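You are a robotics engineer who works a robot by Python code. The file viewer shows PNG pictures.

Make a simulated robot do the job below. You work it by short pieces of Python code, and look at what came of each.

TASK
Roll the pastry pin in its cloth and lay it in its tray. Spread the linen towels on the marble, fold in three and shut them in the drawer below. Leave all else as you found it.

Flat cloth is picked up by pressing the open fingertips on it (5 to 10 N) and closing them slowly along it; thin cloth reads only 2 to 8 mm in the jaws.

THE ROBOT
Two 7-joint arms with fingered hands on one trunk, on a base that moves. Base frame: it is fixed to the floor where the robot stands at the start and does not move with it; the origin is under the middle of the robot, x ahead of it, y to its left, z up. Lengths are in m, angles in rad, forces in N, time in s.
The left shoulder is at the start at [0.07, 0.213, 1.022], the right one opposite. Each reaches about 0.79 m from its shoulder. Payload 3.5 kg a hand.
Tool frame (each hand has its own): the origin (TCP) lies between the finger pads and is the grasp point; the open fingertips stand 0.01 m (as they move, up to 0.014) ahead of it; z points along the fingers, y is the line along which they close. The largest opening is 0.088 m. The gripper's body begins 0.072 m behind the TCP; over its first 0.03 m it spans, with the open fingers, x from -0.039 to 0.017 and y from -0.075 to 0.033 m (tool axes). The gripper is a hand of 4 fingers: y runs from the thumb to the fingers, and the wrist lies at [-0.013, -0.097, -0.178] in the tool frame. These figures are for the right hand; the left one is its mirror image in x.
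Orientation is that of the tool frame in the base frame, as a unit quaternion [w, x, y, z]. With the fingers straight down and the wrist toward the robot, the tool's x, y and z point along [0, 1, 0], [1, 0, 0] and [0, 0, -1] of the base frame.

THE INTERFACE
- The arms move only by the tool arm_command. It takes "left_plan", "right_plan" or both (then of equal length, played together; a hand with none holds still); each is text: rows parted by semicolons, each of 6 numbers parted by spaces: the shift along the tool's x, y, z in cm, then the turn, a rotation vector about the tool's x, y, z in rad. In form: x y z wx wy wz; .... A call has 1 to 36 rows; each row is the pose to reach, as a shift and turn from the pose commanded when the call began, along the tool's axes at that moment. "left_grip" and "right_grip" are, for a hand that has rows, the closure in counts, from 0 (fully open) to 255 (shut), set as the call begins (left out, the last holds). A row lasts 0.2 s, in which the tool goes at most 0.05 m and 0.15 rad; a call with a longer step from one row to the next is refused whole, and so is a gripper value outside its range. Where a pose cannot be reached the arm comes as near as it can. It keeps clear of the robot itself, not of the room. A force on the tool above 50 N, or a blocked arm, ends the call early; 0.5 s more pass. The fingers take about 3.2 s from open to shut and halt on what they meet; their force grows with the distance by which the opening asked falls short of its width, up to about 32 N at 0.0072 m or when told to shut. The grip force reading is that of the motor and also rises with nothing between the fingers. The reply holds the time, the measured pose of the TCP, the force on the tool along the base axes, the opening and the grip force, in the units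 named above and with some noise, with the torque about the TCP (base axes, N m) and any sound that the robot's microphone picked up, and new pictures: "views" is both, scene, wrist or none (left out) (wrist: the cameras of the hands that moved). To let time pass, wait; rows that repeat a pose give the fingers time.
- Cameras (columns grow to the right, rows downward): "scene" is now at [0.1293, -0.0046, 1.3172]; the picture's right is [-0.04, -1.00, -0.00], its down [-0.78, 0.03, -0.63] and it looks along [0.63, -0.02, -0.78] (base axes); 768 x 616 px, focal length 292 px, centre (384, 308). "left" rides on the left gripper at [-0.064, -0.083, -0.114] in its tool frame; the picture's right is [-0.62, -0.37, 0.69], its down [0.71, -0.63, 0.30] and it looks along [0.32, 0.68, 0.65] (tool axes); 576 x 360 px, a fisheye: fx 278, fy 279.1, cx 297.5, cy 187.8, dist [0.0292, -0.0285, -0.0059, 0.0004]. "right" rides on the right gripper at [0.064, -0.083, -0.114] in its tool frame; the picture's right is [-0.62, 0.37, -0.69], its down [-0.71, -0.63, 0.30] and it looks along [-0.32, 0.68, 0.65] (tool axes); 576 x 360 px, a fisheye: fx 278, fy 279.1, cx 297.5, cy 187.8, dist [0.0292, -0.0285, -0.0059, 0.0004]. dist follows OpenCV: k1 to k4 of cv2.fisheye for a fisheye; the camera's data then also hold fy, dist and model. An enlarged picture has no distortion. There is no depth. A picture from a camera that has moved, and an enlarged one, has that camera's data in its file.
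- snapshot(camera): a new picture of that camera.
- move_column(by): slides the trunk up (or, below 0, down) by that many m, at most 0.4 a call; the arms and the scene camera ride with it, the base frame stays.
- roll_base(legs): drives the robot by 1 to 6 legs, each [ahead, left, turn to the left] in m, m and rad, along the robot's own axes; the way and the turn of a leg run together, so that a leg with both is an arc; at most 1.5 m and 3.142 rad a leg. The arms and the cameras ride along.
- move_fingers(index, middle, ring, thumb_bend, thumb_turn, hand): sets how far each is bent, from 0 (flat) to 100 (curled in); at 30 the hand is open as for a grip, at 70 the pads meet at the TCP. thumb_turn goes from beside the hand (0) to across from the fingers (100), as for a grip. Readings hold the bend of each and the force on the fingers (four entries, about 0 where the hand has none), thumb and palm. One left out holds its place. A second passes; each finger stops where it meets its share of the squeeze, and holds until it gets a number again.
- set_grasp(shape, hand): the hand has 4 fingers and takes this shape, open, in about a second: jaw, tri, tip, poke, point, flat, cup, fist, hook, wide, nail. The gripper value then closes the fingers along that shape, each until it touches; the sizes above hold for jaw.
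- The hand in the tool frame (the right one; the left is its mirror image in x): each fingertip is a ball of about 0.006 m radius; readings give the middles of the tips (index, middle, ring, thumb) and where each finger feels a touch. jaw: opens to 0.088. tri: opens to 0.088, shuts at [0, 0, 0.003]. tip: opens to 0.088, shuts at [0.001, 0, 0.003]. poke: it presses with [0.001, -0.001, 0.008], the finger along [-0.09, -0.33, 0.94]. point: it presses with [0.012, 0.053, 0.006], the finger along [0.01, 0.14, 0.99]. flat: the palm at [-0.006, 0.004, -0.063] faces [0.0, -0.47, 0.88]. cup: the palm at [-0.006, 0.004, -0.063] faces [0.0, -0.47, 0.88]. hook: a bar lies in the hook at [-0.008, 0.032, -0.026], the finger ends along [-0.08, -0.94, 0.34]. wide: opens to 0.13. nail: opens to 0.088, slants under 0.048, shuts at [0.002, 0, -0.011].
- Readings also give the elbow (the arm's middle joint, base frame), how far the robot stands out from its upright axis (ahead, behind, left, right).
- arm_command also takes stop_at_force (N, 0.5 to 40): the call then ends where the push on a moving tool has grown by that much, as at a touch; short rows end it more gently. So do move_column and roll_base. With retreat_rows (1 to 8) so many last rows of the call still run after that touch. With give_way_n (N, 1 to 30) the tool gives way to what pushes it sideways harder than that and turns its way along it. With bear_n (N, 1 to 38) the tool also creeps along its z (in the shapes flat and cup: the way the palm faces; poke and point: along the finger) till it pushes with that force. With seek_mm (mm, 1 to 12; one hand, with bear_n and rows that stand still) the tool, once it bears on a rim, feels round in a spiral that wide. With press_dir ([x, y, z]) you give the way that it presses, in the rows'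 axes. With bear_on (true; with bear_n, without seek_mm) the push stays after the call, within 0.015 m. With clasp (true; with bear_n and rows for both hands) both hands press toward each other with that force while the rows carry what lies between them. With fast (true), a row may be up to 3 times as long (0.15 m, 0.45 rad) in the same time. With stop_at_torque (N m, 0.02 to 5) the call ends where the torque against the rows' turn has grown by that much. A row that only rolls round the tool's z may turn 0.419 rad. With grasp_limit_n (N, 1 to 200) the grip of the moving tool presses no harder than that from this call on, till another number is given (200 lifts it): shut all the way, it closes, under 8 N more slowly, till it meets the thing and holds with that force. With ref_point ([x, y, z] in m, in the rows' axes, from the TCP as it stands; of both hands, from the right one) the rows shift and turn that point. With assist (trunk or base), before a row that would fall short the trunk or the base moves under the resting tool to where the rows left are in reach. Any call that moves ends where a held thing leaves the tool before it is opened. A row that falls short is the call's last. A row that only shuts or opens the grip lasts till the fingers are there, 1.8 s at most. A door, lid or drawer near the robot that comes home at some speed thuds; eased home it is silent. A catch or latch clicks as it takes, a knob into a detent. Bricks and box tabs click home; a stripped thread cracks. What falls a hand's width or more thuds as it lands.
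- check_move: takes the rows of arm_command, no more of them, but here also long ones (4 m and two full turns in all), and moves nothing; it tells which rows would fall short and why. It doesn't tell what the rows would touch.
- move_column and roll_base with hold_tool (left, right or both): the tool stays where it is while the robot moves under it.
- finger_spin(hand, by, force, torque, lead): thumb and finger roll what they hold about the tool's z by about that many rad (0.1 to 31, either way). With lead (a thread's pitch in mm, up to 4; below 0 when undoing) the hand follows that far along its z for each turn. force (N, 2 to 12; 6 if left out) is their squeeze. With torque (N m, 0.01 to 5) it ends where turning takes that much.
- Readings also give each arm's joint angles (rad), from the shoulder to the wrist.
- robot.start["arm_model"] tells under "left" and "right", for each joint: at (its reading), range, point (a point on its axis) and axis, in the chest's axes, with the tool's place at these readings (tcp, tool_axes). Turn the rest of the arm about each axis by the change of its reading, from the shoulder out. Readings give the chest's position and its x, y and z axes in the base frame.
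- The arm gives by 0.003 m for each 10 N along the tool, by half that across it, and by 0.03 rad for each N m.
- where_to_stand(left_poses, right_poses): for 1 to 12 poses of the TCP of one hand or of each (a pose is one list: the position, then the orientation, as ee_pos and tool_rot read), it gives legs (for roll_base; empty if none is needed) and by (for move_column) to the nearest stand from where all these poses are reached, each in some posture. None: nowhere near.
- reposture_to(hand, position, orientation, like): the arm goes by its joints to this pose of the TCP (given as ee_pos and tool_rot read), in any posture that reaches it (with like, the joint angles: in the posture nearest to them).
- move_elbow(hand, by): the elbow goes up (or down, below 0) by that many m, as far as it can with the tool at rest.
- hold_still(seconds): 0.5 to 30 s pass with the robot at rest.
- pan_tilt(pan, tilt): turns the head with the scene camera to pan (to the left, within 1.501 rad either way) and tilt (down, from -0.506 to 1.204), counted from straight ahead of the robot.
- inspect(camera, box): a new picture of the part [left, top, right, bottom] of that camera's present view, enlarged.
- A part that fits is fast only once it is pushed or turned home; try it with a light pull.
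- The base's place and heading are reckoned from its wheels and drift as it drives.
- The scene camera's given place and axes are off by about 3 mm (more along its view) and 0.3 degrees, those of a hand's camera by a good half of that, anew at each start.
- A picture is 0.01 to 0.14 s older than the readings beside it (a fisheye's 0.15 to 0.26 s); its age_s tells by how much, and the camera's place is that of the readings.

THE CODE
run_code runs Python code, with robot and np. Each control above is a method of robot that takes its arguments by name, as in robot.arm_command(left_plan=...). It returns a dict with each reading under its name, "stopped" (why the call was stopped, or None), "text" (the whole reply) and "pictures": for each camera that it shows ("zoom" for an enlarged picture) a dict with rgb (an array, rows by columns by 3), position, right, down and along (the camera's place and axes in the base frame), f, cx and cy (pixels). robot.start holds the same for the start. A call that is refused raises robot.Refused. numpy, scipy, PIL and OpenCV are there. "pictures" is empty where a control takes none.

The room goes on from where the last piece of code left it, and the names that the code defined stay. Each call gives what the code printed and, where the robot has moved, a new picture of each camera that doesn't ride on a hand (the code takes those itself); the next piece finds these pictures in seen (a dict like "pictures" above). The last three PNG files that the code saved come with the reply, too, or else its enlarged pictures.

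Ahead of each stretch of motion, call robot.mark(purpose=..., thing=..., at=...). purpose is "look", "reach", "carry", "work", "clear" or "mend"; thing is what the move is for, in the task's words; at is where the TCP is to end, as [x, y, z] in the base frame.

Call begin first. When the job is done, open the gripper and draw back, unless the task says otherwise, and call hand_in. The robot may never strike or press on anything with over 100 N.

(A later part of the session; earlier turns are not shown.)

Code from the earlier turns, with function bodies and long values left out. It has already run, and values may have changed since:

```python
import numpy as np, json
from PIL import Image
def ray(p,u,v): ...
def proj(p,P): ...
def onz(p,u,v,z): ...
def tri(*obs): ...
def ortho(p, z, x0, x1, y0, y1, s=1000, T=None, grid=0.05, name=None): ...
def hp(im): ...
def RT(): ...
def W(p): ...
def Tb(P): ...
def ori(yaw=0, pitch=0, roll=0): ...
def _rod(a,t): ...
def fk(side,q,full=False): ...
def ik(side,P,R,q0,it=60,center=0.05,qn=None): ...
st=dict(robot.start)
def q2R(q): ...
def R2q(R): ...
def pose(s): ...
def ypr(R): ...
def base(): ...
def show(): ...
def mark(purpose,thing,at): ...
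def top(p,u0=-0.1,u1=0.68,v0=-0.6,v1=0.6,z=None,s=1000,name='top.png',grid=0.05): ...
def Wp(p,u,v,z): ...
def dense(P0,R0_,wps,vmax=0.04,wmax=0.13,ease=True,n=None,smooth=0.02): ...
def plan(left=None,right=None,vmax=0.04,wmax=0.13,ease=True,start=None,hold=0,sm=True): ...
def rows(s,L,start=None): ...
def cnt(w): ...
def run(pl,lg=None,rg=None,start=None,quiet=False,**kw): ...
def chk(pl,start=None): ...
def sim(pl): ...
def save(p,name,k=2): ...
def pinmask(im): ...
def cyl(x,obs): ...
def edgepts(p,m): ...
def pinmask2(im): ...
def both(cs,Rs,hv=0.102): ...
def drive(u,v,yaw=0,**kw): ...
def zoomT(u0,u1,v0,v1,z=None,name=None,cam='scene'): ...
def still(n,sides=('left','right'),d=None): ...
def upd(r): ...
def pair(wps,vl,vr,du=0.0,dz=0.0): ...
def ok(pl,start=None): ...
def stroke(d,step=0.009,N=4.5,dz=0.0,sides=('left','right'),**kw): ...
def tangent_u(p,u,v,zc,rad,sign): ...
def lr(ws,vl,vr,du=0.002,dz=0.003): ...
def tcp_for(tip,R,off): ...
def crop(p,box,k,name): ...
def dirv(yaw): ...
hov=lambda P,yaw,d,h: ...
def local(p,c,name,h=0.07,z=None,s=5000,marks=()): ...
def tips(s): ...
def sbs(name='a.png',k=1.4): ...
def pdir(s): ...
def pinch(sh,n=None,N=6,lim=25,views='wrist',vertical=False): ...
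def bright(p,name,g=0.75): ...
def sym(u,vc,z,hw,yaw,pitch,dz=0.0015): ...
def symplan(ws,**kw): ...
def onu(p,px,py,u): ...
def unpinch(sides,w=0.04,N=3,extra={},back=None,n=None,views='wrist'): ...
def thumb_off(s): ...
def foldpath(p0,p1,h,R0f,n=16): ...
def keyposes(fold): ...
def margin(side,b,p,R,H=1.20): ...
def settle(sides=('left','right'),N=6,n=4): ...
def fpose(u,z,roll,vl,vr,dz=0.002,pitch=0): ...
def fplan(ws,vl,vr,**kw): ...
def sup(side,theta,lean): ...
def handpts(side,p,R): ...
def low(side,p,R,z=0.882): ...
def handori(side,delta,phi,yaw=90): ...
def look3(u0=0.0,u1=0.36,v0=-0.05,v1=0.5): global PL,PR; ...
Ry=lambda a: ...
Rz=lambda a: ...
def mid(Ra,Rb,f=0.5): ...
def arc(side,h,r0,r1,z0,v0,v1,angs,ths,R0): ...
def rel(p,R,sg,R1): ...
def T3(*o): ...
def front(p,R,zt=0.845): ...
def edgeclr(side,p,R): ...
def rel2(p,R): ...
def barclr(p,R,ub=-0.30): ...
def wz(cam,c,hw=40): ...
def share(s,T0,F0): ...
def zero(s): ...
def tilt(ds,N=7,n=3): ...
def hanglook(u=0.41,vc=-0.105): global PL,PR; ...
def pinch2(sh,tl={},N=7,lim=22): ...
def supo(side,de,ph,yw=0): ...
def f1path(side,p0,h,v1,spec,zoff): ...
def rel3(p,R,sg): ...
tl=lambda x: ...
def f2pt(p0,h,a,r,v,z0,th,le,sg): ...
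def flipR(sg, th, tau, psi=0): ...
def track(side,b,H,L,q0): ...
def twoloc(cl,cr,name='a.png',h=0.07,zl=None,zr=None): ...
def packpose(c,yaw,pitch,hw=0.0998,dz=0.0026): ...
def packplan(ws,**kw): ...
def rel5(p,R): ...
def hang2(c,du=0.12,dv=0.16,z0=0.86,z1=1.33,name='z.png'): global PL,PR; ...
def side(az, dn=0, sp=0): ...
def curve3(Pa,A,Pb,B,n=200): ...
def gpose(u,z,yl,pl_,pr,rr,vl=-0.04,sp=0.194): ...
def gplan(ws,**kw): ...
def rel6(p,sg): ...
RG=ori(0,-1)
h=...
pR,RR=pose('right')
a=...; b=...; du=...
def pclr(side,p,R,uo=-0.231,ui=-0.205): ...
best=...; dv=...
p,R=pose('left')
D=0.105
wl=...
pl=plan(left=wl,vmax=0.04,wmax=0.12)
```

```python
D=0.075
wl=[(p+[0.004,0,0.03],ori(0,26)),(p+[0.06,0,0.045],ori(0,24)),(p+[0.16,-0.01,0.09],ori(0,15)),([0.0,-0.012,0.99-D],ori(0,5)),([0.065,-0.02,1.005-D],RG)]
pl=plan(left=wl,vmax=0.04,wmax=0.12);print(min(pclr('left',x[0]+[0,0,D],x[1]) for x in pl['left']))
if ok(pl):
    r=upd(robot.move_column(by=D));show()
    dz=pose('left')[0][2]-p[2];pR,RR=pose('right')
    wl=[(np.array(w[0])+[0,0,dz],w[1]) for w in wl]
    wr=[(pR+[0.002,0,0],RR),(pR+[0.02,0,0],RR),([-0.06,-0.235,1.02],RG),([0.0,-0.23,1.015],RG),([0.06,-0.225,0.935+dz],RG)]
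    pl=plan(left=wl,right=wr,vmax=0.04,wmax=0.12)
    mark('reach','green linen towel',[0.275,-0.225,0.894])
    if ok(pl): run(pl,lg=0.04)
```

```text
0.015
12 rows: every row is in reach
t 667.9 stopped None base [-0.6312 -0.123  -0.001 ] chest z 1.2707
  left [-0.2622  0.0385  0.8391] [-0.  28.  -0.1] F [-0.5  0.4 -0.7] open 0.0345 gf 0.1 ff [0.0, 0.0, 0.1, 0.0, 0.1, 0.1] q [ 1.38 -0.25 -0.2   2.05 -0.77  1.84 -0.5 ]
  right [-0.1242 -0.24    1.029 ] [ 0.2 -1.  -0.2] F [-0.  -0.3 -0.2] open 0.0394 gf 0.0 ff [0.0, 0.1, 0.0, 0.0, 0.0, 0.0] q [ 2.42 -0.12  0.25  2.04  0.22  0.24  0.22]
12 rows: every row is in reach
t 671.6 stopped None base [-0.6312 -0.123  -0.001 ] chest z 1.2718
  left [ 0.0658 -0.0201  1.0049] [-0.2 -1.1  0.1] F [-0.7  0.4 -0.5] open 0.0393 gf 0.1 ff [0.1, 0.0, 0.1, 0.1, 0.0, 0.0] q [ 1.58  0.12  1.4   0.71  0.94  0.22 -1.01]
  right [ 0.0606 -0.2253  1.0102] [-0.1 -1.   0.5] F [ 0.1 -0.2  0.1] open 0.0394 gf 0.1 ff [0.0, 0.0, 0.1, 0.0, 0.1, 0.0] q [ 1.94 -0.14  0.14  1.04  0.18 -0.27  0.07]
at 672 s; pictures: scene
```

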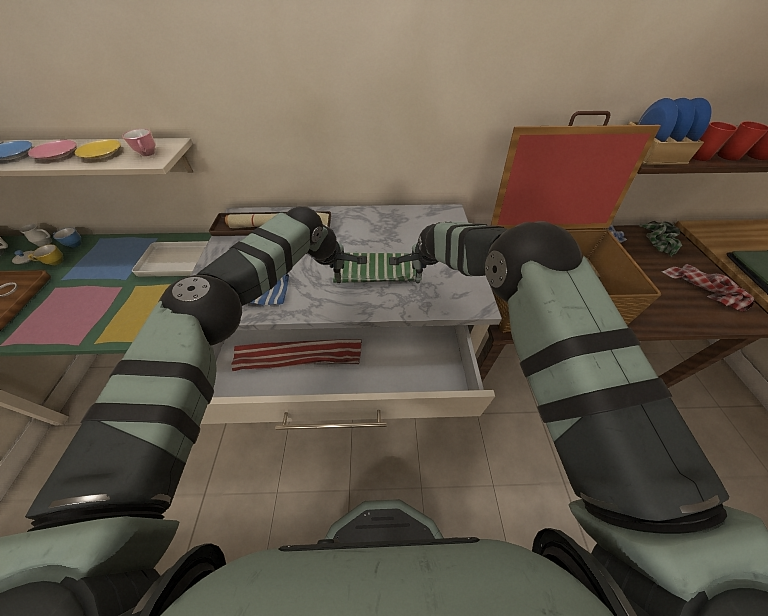

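```python
drive(-0.424,-0.122,0.0);r=upd(robot.move_column(by=-0.075));show()
look3(0.12,0.36,-0.3,0.06)
twoloc(pose('left')[0],pose('right')[0],zl=0.883,zr=0.887,h=0.06);print(tips('left'),tips('right'))
```

```text
t 675.7 stopped None base [-0.4287 -0.1194  0.001 ] chest z 1.1968
  left [ 0.2707 -0.0195  0.931 ] [-0.2 -1.   0. ] F [-0.4  0.7 -0.6] open 0.0393 gf 0.1 ff [0.0, 0.0, 0.0, 0.0, 0.0, 0.1] q [ 1.58  0.12  1.39  0.71  0.94  0.21 -1.  ]
  right [ 0.2652 -0.2241  0.9364] [-0.2 -1.   0.4] F [ 0.1 -0.4 -0.1] open 0.0394 gf 0.1 ff [0.0, 0.1, 0.1, 0.0, 0.0, 0.0] q [ 1.95 -0.14  0.14  1.04  0.18 -0.27  0.07]
[[ 0.2969 -0.024   0.9277]
 [ 0.296  -0.0106  0.9279]
 [ 0.2962  0.0037  0.9303]
 [ 0.2438 -0.0189  0.9285]] [[ 0.2909 -0.2194  0.9334]
 [ 0.2918 -0.2326  0.9321]
 [ 0.2911 -0.2469  0.9354]
 [ 0.2393 -0.2237  0.9352]]
at 676 s; pictures: scene, z.png, w.png, a.png
```

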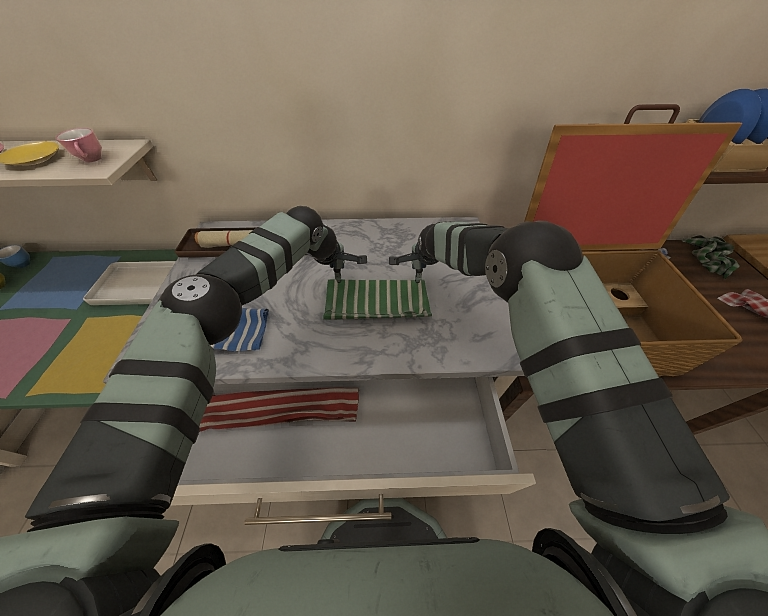

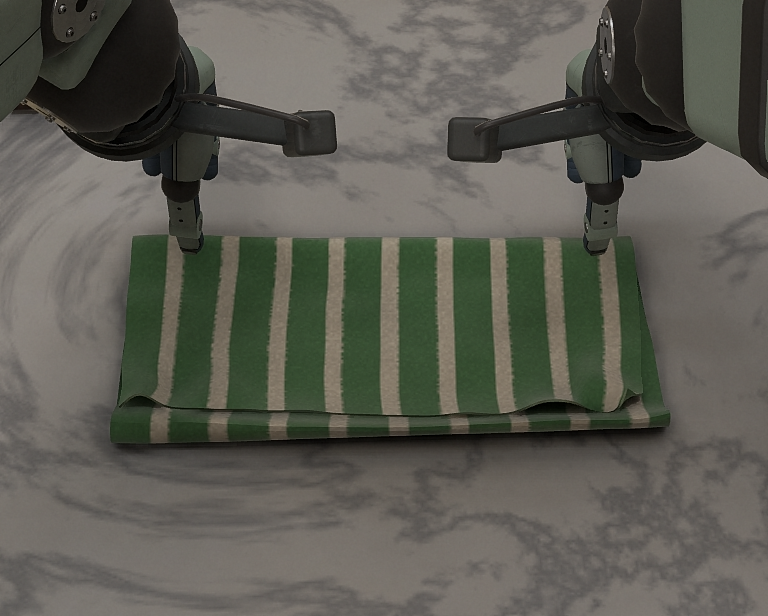

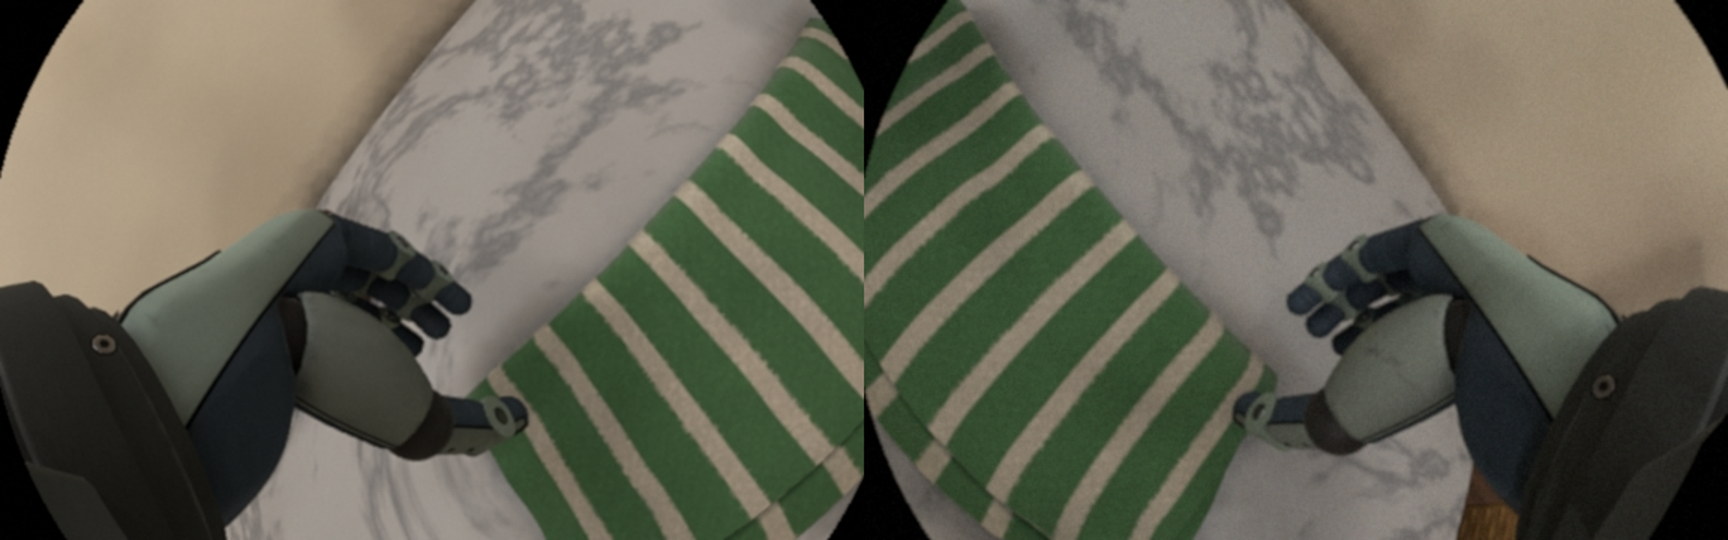

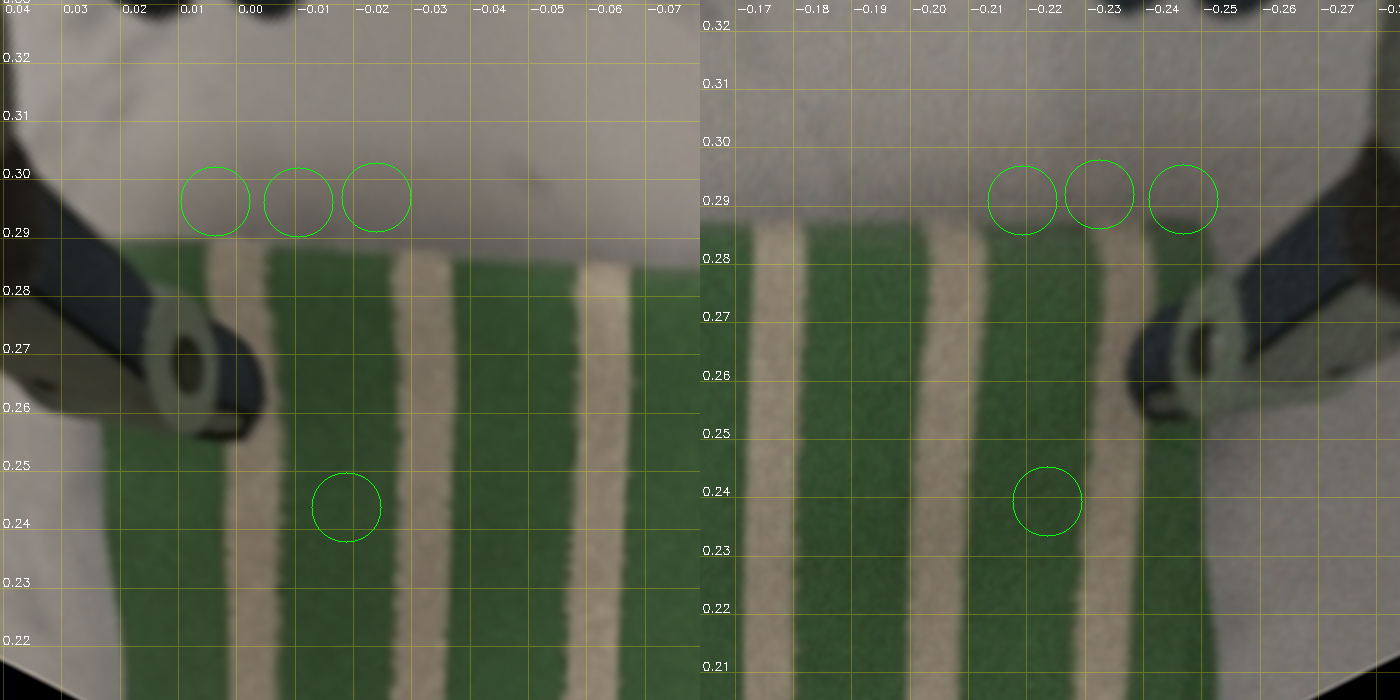

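```python
ZL,ZR=zero('left'),zero('right')
RLg,RRg=ori(0,-1.9),ori(0,-1.0)
pl=plan(left=[([0.2735,-0.015,0.906],RLg),([0.2735,-0.015,0.892],RLg)],right=[([0.2715,-0.216,0.911],RRg),([0.2715,-0.216,0.897],RRg)],vmax=0.014)
if ok(pl):
    run(pl,quiet=True);settle(N=6);a,b=share('left',*ZL),share('right',*ZR);print(a,b)
    PL=robot.snapshot(camera='left')['pictures']['left'];PR=robot.snapshot(camera='right')['pictures']['right']
    x=wz('left',[0.275,-0.015,0.88],65);y=wz('right',[0.275,-0.216,0.885],65);Image.fromarray(np.hstack([x['rgb'],y['rgb']])).save('b.png')
```

```text
5 rows: every row is in reach
t 679.0 stopped None base [-0.4287 -0.1194  0.001 ] chest z 1.1969
  left [ 0.2733 -0.0144  0.8862] [-0.1 -1.8  0.1] F [0.1 0.2 6. ] open 0.0398 gf 0.0 ff [0.1, 0.0, 0.1, 0.0, 0.0, 0.1] q [ 1.5   0.06  1.33  0.56  0.84  0.15 -1.05]
  right [ 0.2717 -0.2165  0.8934] [-0.2 -1.1  0.1] F [0.2 0.3 6.5] open 0.0401 gf 0.0 ff [0.1, 0.6, 0.0, 0.1, 0.0, 0.1] q [ 1.79 -0.17  0.12  0.88  0.19 -0.28  0.07]
{'F': 6.6, 'fingers': -0.6, 'thumb': 7.2, 'ty': 0.038, 'fy': 0.3} {'F': 6.6, 'fingers': 0.5, 'thumb': 6.1, 'ty': 0.002, 'fy': 0.0}
at 679 s; pictures: scene, b.png
```

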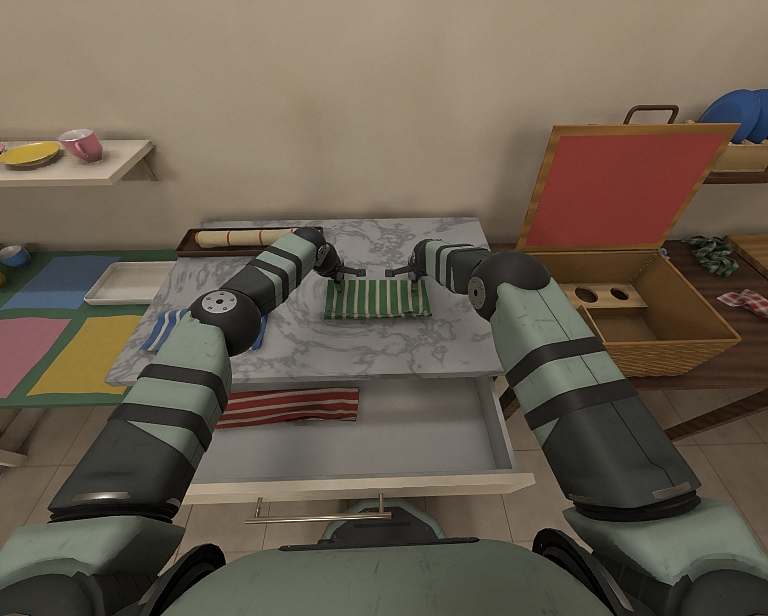

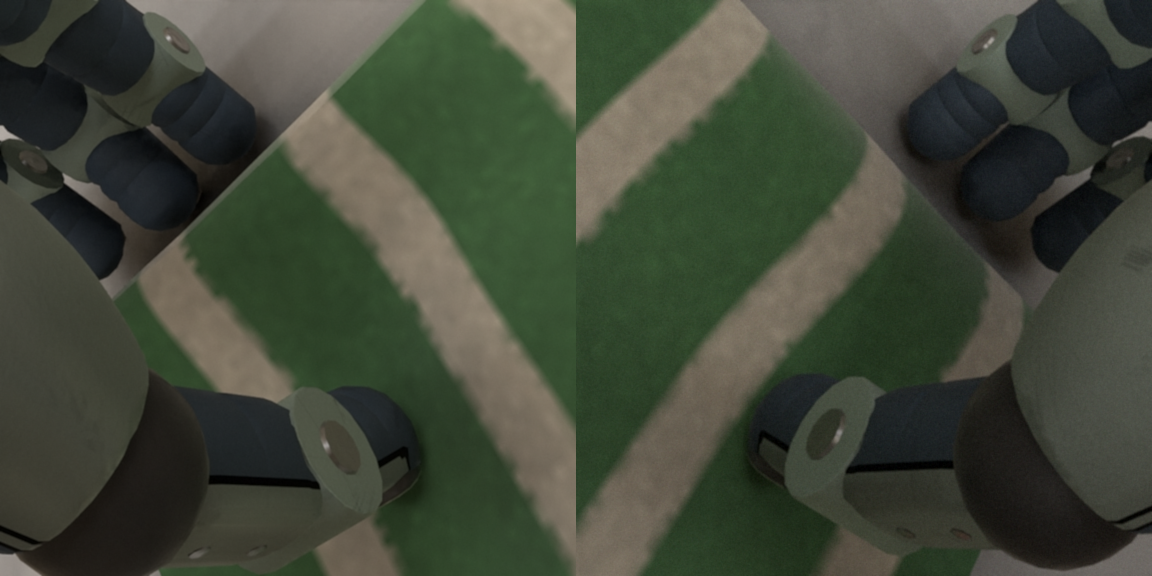

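```python
pinch2({'left':-0.018,'right':-0.018},{'left':0.9,'right':0.3},N=6,lim=22)
pL,RL=pose('left');pR,RR=pose('right')
pl=plan(left=[(pL+[-0.008,0,0.045],RL)],right=[(pR+[-0.008,0,0.045],RR)],vmax=0.015)
mark('carry','green linen towel',[-0.10,-0.315,0.738])
run(pl)
look3(0.12,0.36,-0.3,0.06)
```

```text
t 681.5 stopped None base [-0.4287 -0.1194  0.001 ] chest z 1.1968
  left [ 0.2544 -0.0149  0.8871] [-0.  -2.5 -0.1] F [-0.6 -0.2  6.4] open 0.0 gf 21.6 ff [0.1, 0.0, 0.0, 0.0, 0.1, 0.0] q [ 1.51  0.16  1.35  0.78  0.88  0.24 -0.97]
  right [ 0.2538 -0.2167  0.8939] [-0.1 -1.   0. ] F [0.4 0.2 4.8] open 0.0 gf 22.3 ff [0.0, 1.2, 0.0, 0.1, 0.1, 0.0] q [ 1.86 -0.17  0.14  1.04  0.19 -0.19  0.08]
t 683.6 stopped None base [-0.4287 -0.1194  0.001 ] chest z 1.1968
  left [ 0.2475 -0.0151  0.9276] [-0.1 -2.8 -0. ] F [-0.6  0.  -0.4] open 0.0 gf 22.2 ff [0.1, 0.0, 0.1, 0.0, 0.0, 0.1] q [ 1.6   0.21  1.38  0.91  0.98  0.25 -0.9 ]
  right [ 0.2458 -0.2164  0.9361] [-0.1 -1.4 -0.1] F [-0.2 -0.3  0. ] open 0.0 gf 21.8 ff [0.0, 0.0, 0.0, 0.0, 0.0, 0.0] q [ 2.01 -0.16  0.16  1.17  0.2  -0.21  0.09]
  off left [ 0.0011 -0.0002 -0.0045]
at 684 s; pictures: scene, z.png, w.png
```

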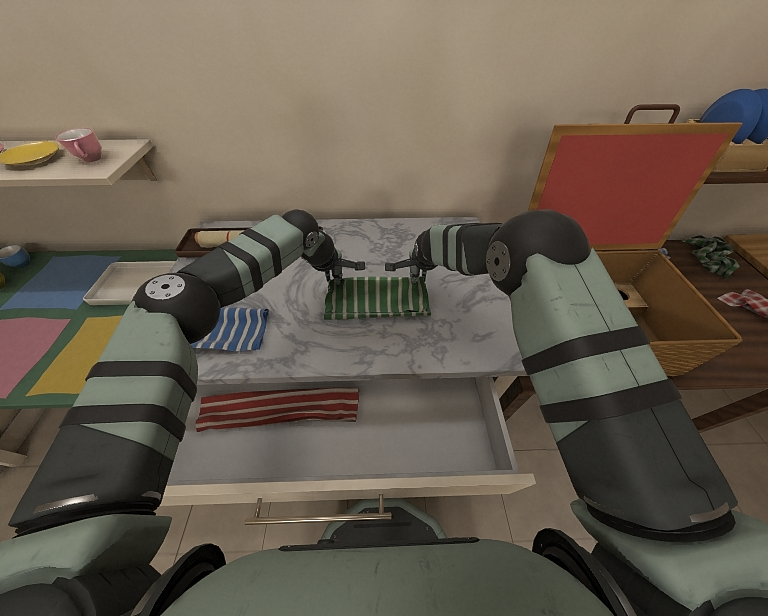

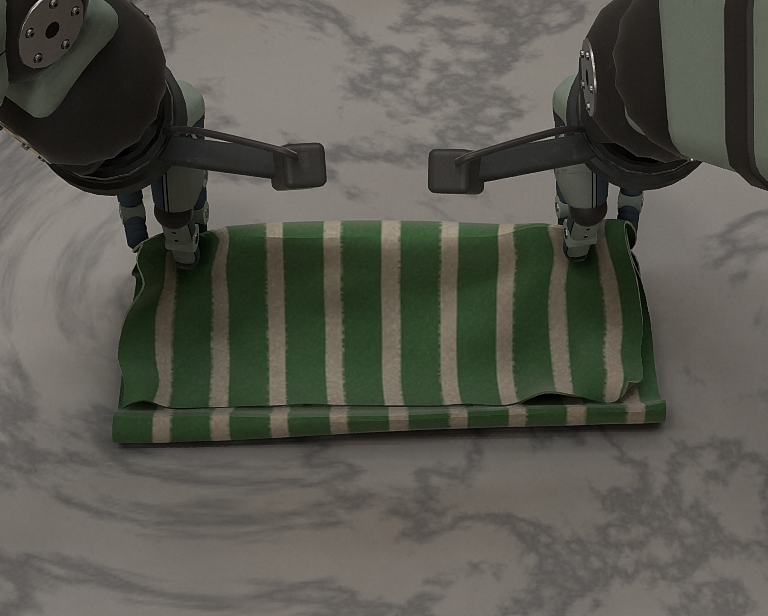

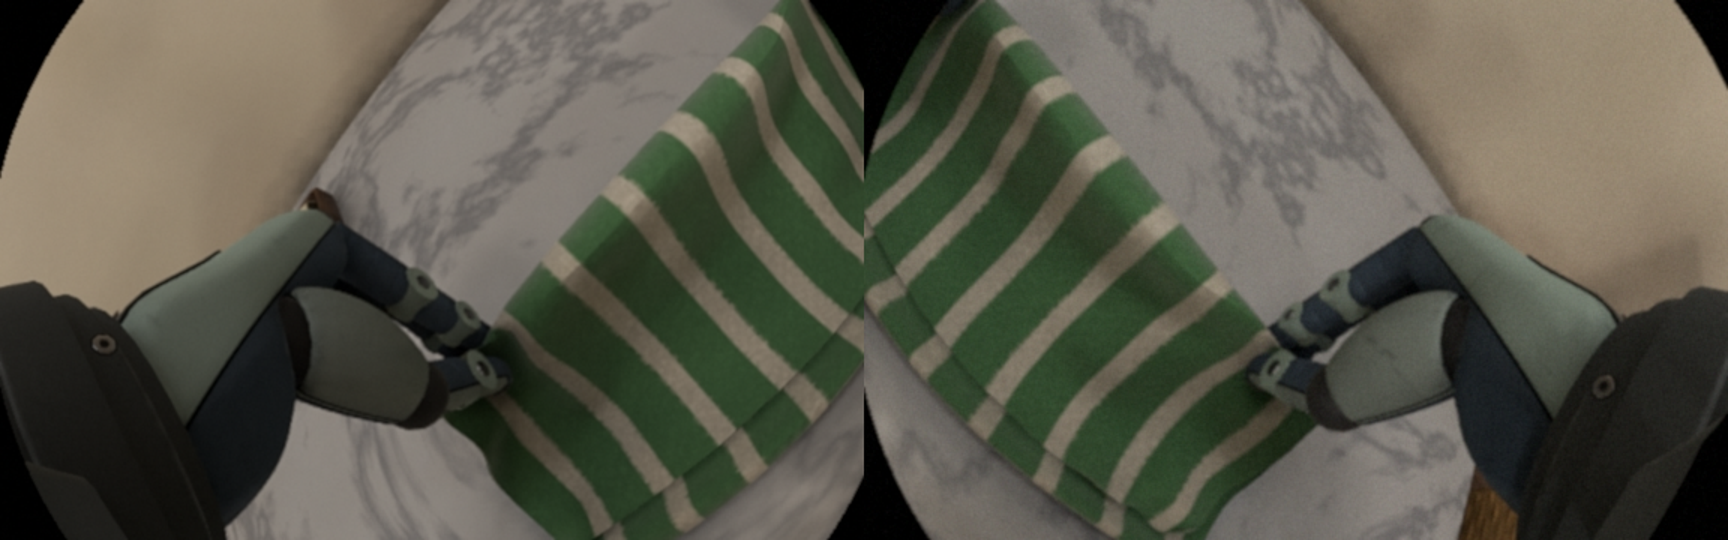

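```python
x=zoomT(0.16,0.27,-0.28,-0.20,z=0.89);y=zoomT(0.16,0.27,-0.03,0.04,z=0.89)
Image.fromarray(np.hstack([y['rgb'],x['rgb']])).save('b.png')
```

```text
at 684 s; pictures: b.png
```

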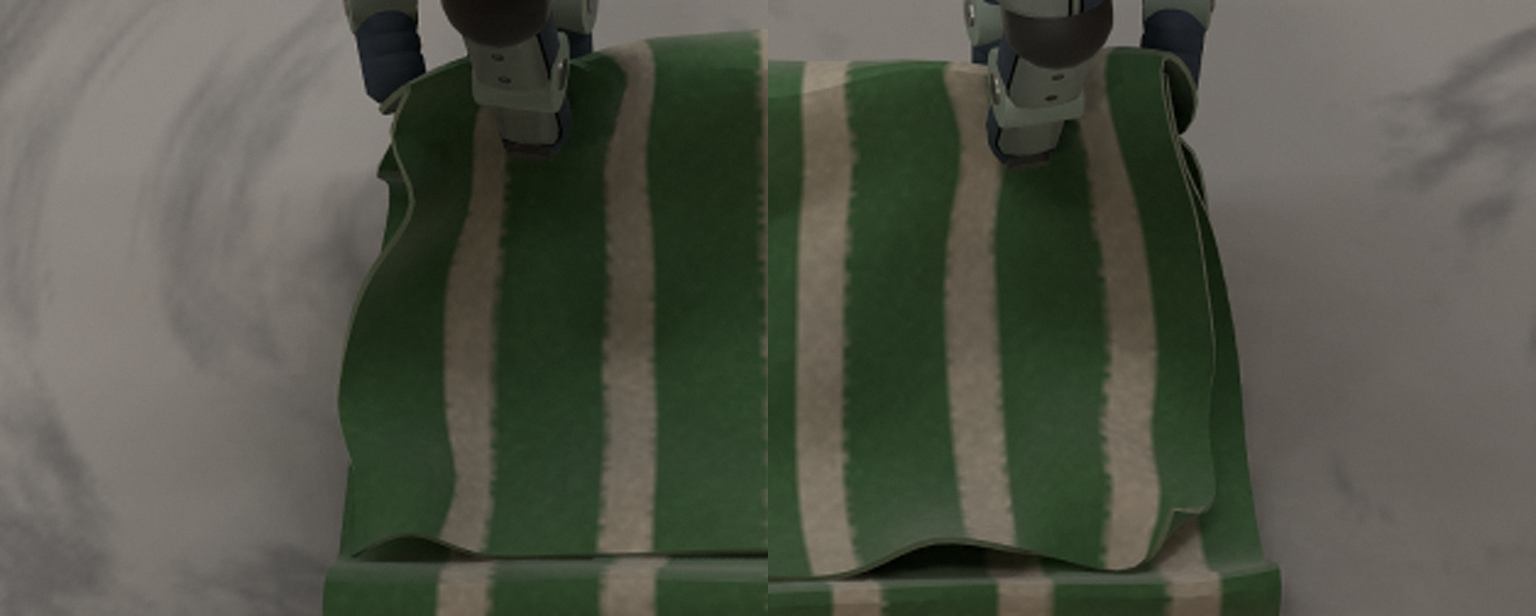

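```python
HW=(pose('left')[0][1]-pose('right')[0][1])/2;print(HW)
def packpose(c,yaw,pitch,dz=0.003):
    e=Rz(yaw)@np.array([0,1,0]);c=np.array(c,float)
    return (c+HW*e-[0,0,dz],ori(yaw,pitch)),(c-HW*e+[0,0,dz],ori(yaw,pitch))
pl=packplan([([0.222,-0.116,0.985],0,-2),([0.18,-0.116,1.012],0,-2),([0.11,-0.118,1.016],0,-3),([0.04,-0.12,1.012],0,-4)],vmax=0.03)
if ok(pl):
    sim(pl);run(pl);drive(-0.612,-0.212,0.0);show()
    look3(-0.25,0.05,-0.45,0.05)
```

```text
0.10064139542906798
10 rows: every row is in reach
left maxerr 0.0 minmargin 0.38 q end [2.28 0.36 0.94 2.12 1.   0.18 0.1 ] elbow [-0.1298  0.1787  1.3685]
right maxerr 0.0 minmargin 0.3 q end [2.36 0.34 0.85 2.14 0.92 0.15 0.11] elbow [-0.1405 -0.4077  1.3865]
t 686.8 stopped None base [-0.4287 -0.1194  0.001 ] chest z 1.197
  left [ 0.0398 -0.0191  1.0093] [ 0.1 -4.   0. ] F [-0.5  0.4 -0.5] open 0.0 gf 21.9 ff [0.0, 0.0, 0.1, 0.1, 0.1, 0.0] q [2.14 0.44 1.14 2.11 1.19 0.23 0.05]
  right [ 0.0392 -0.2217  1.0152] [ 0.1 -4.   0. ] F [-0.  -0.3 -0.1] open 0.0 gf 22.0 ff [0.0, 0.1, 0.0, 0.1, 0.1, 0.0] q [ 2.67 -0.11  0.34  2.18  0.24  0.07  0.29]
t 689.0 stopped None base [-0.6161 -0.2137 -0.004 ] chest z 1.1969
  left [-0.1464 -0.1152  1.0091] [-0. -4.  0.] F [-0.2  0.3 -0.8] open 0.0 gf 22.0 ff [0.0, 0.0, 0.1, 0.0, 0.0, 0.1] q [2.14 0.44 1.13 2.11 1.19 0.23 0.05]
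  right [-0.1481 -0.3173  1.0153] [-0.1 -3.9 -0. ] F [ 0.1 -0.3 -0.3] open 0.0 gf 21.7 ff [0.0, 0.0, 0.0, 0.0, 0.1, 0.0] q [ 2.67 -0.11  0.34  2.17  0.24  0.07  0.29]
at 690 s; pictures: scene, z.png, w.png
```

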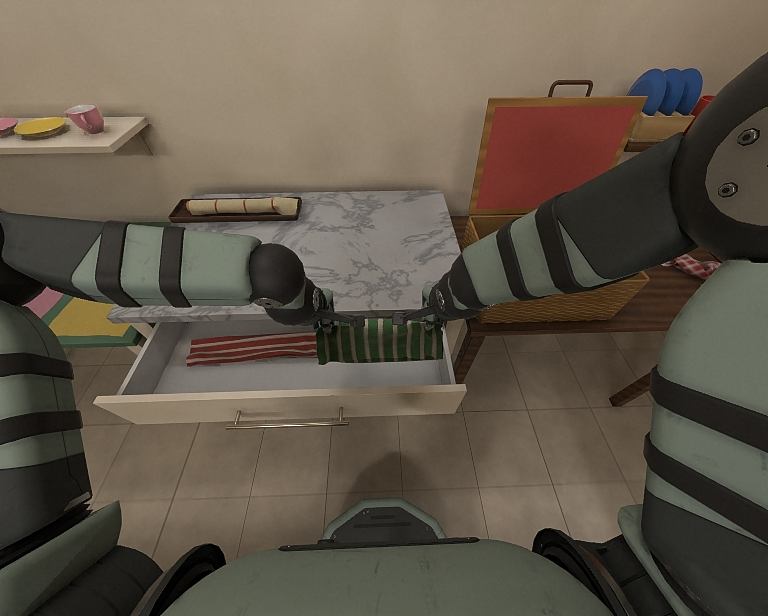

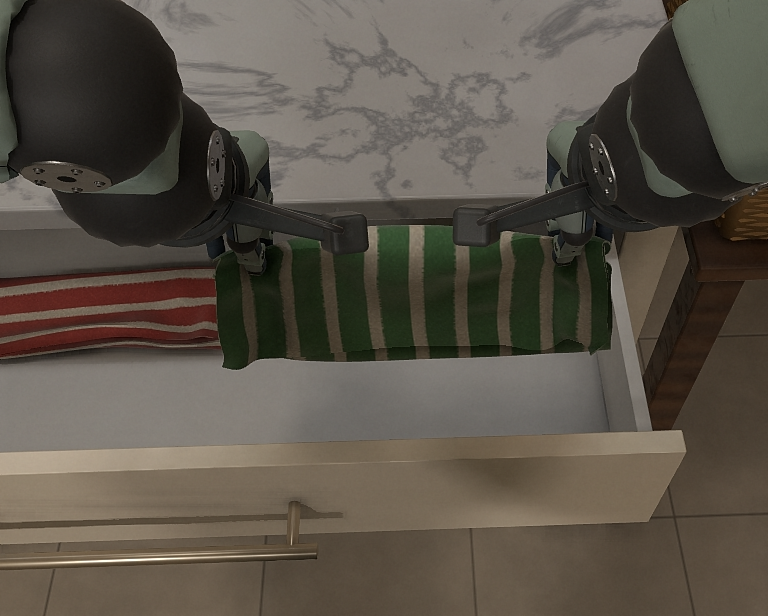

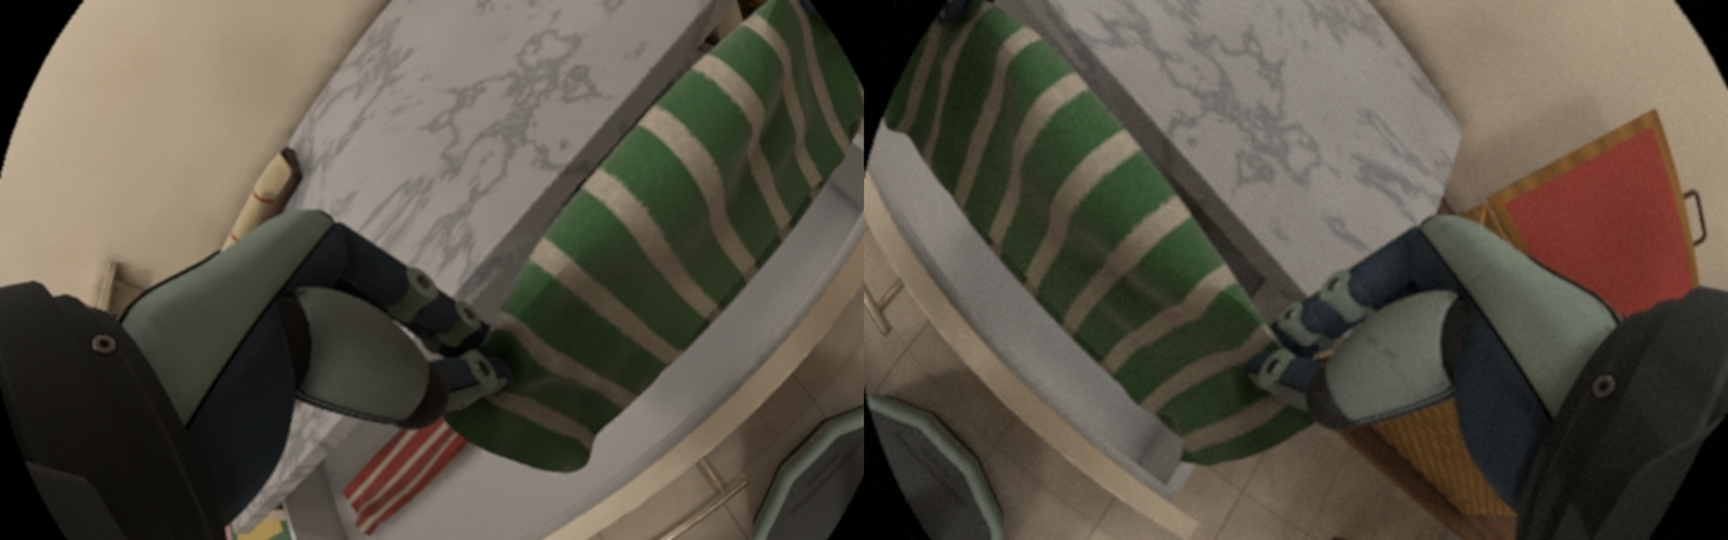

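```python
show()
S=robot.snapshot(camera='scene')['pictures']['scene']; Image.fromarray(S['rgb']).resize((1152,924)).save('s.png')
look3(-0.3,0.25,-0.5,0.5)
```

```text
t 689.0 stopped None base [-0.6161 -0.2137 -0.004 ] chest z 1.1969
  left [-0.1464 -0.1152  1.0091] [-0. -4.  0.] F [-0.2  0.3 -0.8] open 0.0 gf 22.0 ff [0.0, 0.0, 0.1, 0.0, 0.0, 0.1] q [2.14 0.44 1.13 2.11 1.19 0.23 0.05]
  right [-0.1481 -0.3173  1.0153] [-0.1 -3.9 -0. ] F [ 0.1 -0.3 -0.3] open 0.0 gf 21.7 ff [0.0, 0.0, 0.0, 0.0, 0.1, 0.0] q [ 2.67 -0.11  0.34  2.17  0.24  0.07  0.29]
at 690 s; pictures: s.png, z.png, w.png
```

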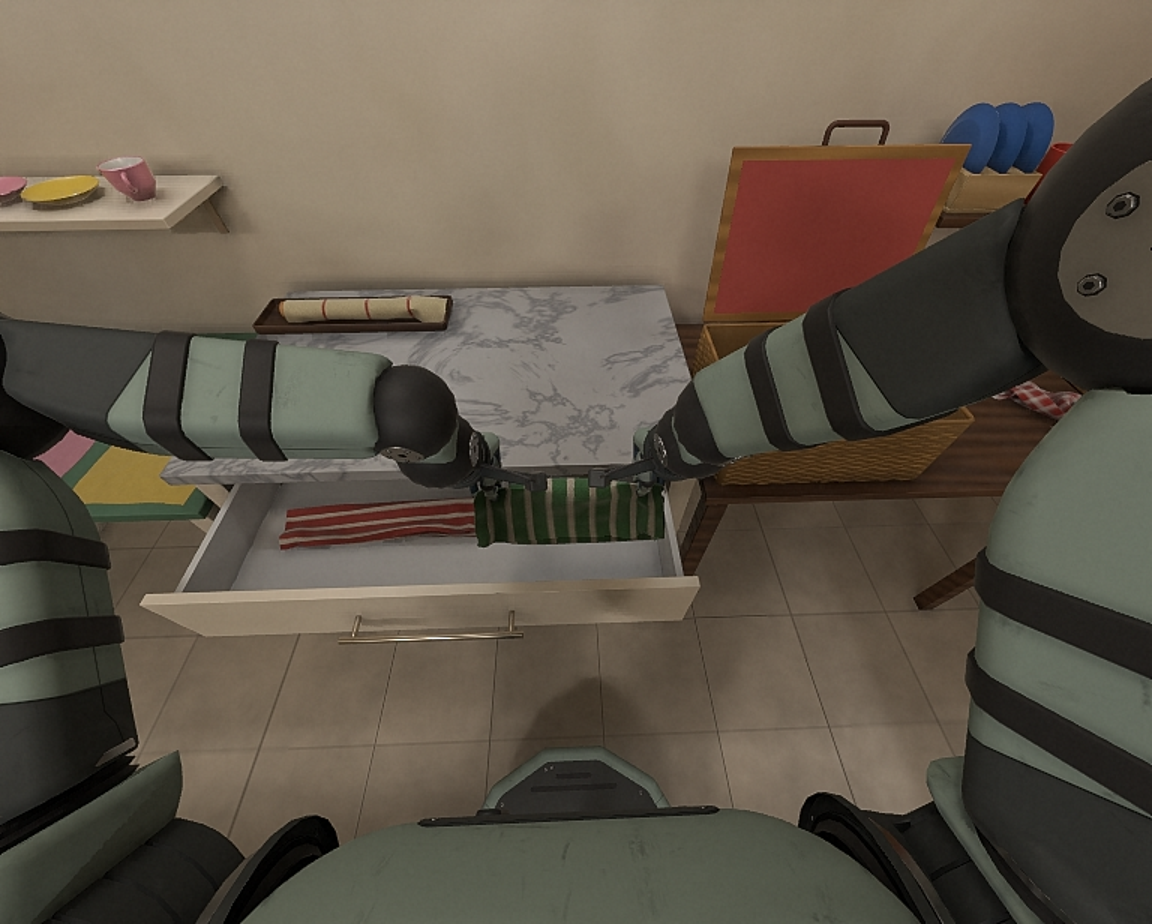

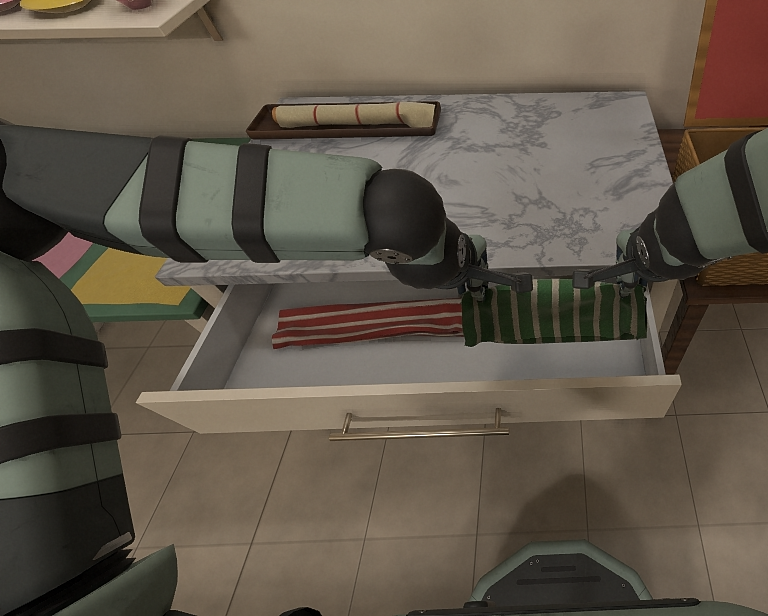

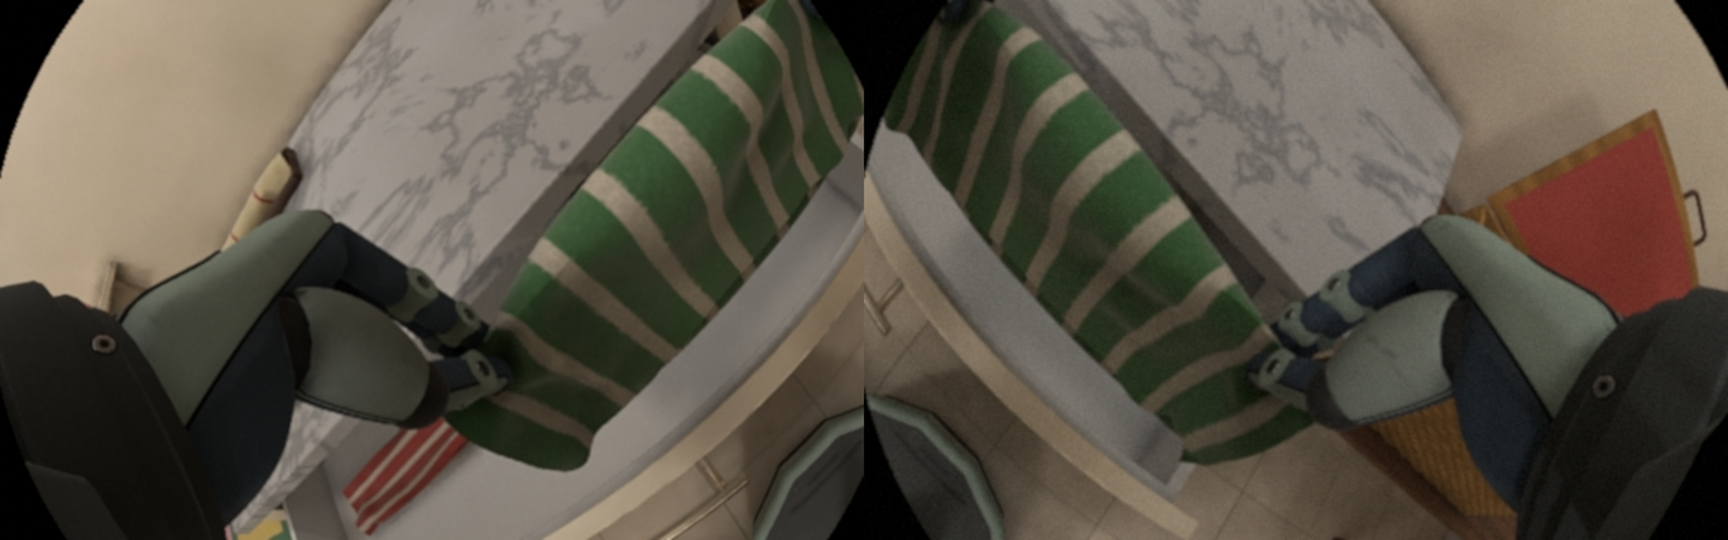

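```python
def eclr(side,p,R):
    return min((round(float(np.hypot(max(0,0-c[0]),max(0,c[2]-0.879,0.848-c[2]))-r),3),k) for k,(c,r) in handpts(side,p,R).items())
vc=-0.216
ws=[([-0.145,vc,0.95],0,-6),([-0.145,vc,0.88],0,-9),([-0.148,vc,0.83],0,-12),([-0.135,vc,0.79],0,-11),([-0.108,vc,0.757],0,-7),([-0.09,vc,0.741],0,-4)]
pl=packplan(ws,vmax=0.025)
for i,((pL,RL),(pR,RR)) in enumerate(zip(pl['left'],pl['right'])):
    print(i,pR.round(3),ypr(RR),pclr('left',pL,RL),pclr('right',pR,RR),eclr('right',pR,RR))
ok(pl);sim(pl)
try:
    print(twoloc((590/1.5,465/1.5),((890-864)/1.5,130/1.5)))
except Exception as e: print(e)
```

```text
0 [-0.147 -0.317  1.003] [-0.1 -4.3 -0. ] 0.148 0.154 (0.182, 'ring')
1 [-0.146 -0.317  0.979] [-0.  -5.1 -0. ] 0.126 0.132 (0.166, 'ring')
2 [-0.145 -0.317  0.956] [-0.  -5.9 -0. ] 0.104 0.11 (0.151, 'pipI')
3 [-0.145 -0.317  0.933] [-0.  -6.9  0. ] 0.083 0.089 (0.135, 'pipI')
4 [-0.145 -0.317  0.91 ] [-0.  -7.9  0. ] 0.063 0.068 (0.122, 'pipI')
5 [-0.145 -0.317  0.887] [-0.  -8.8  0. ] 0.044 0.049 (0.112, 'pipI')
6 [-0.146 -0.317  0.863] [ -0.  -10.2   0. ] 0.03 0.033 (0.105, 'knI')
7 [-0.147 -0.317  0.84 ] [ -0.  -11.6   0. ] 0.026 0.026 (0.096, 'knI')
8 [-0.143 -0.317  0.818] [ -0.  -11.6   0. ] 0.028 0.03 (0.089, 'knI')
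9 [-0.135 -0.317  0.796] [ -0.  -11.1   0. ] 0.024 0.026 (0.082, 'knI')
10 [-0.122 -0.317  0.777] [-0.  -9.1  0. ] 0.034 0.034 (0.071, 'knI')
11 [-0.107 -0.317  0.76 ] [-0.  -6.9  0. ] 0.027 0.032 (0.061, 'knI')
12 [-0.095 -0.317  0.749] [-0.  -4.9  0. ] 0.024 0.027 (0.056, 'knI')
13 [-0.09  -0.317  0.744] [-0. -4.  0.] 0.025 0.027 (0.054, 'knI')
14 rows: every row is in reach
left maxerr 0.0 minmargin 0.39 q end [ 1.52  0.19  0.72  1.45  0.55  0.51 -0.31] elbow [-0.2535  0.0386  1.1595]
right maxerr 0.0 minmargin 0.36 q end [ 1.57  0.17  0.64  1.48  0.5   0.49 -0.26] elbow [-0.2522 -0.4581  1.1744]
None
at 690 s; pictures: scene, a.png
```

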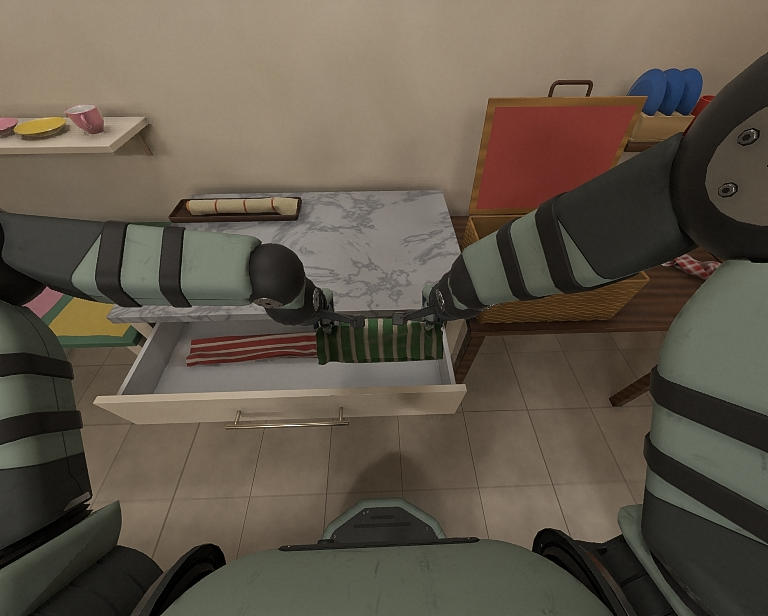

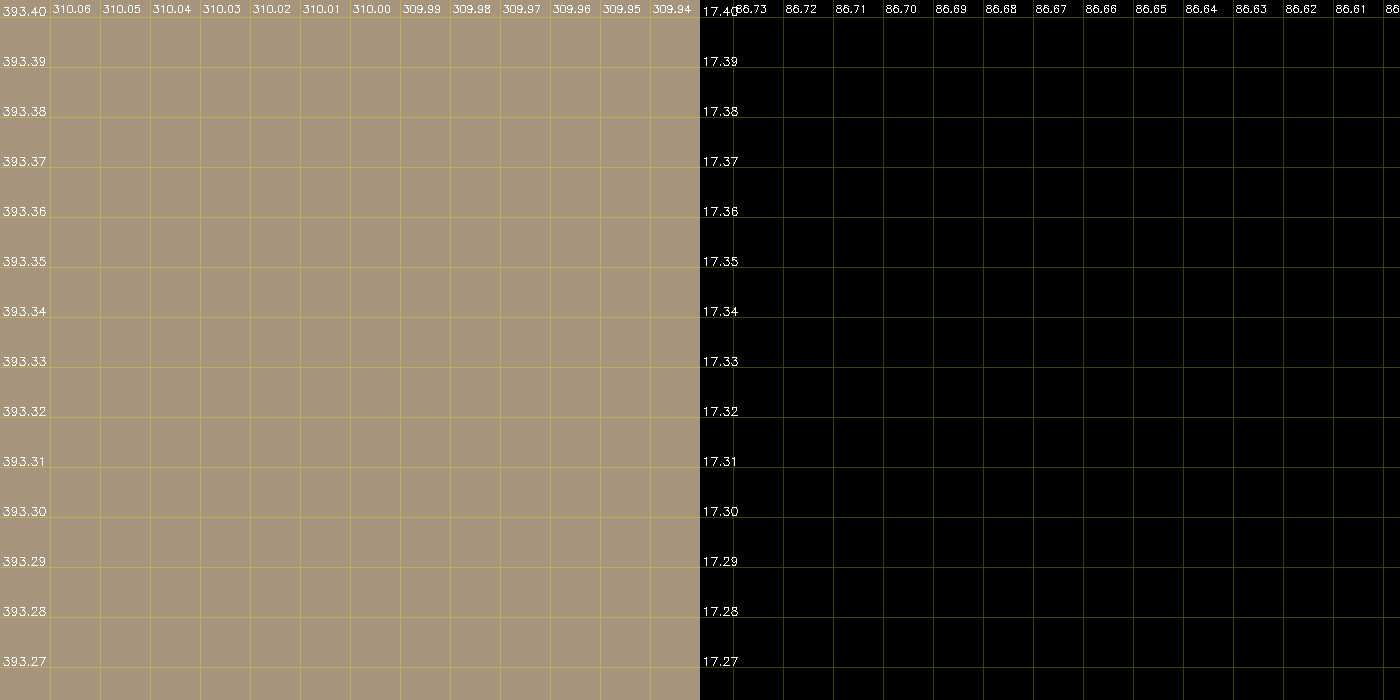

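```python
Z=zoomT(-0.22,-0.1,-0.42,-0.02,z=0.88,name='z.png')
```

```text
at 690 s; pictures: z.png
```

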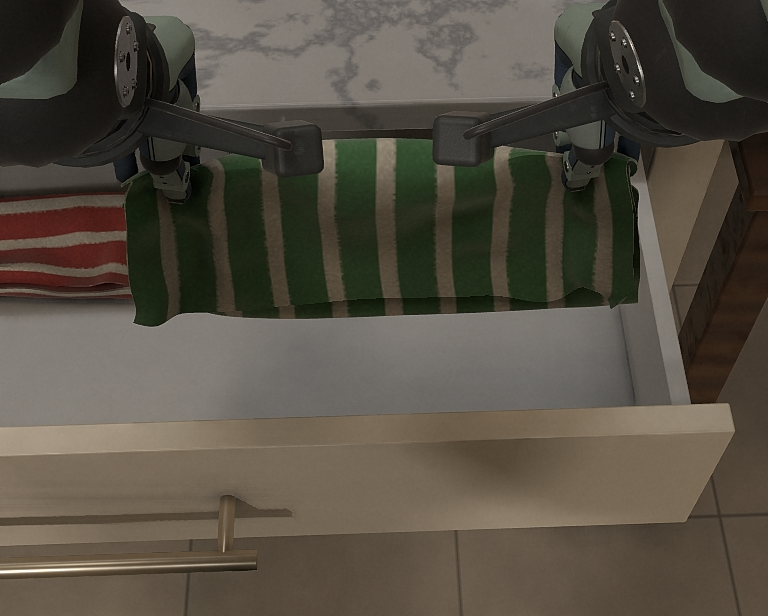

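```python
print(T3((Z,150,325),(PL,582/1.5,469/1.5)))
print(T3((Z,625,302),(PR,(1185-864)/1.5,462/1.5)))
for px in [(135,322),(400,318),(637,302)]:
    print([onu(Z,*px,u).round(3) for u in(-0.14,-0.16,-0.18)])
```

```text
(array([-0.1923, -0.0987,  0.9447]), [0.0013, 0.0013])
(array([-0.1833, -0.3441,  0.9329]), [0.0035, 0.0035])
[array([-0.14 , -0.069,  0.853]), array([-0.16 , -0.077,  0.89 ]), array([-0.18 , -0.086,  0.927])]
[array([-0.14 , -0.229,  0.847]), array([-0.16 , -0.228,  0.884]), array([-0.18 , -0.227,  0.922])]
[array([-0.14 , -0.372,  0.857]), array([-0.16 , -0.363,  0.894]), array([-0.18 , -0.354,  0.931])]
at 690 s; pictures: none, as the robot has not moved
```

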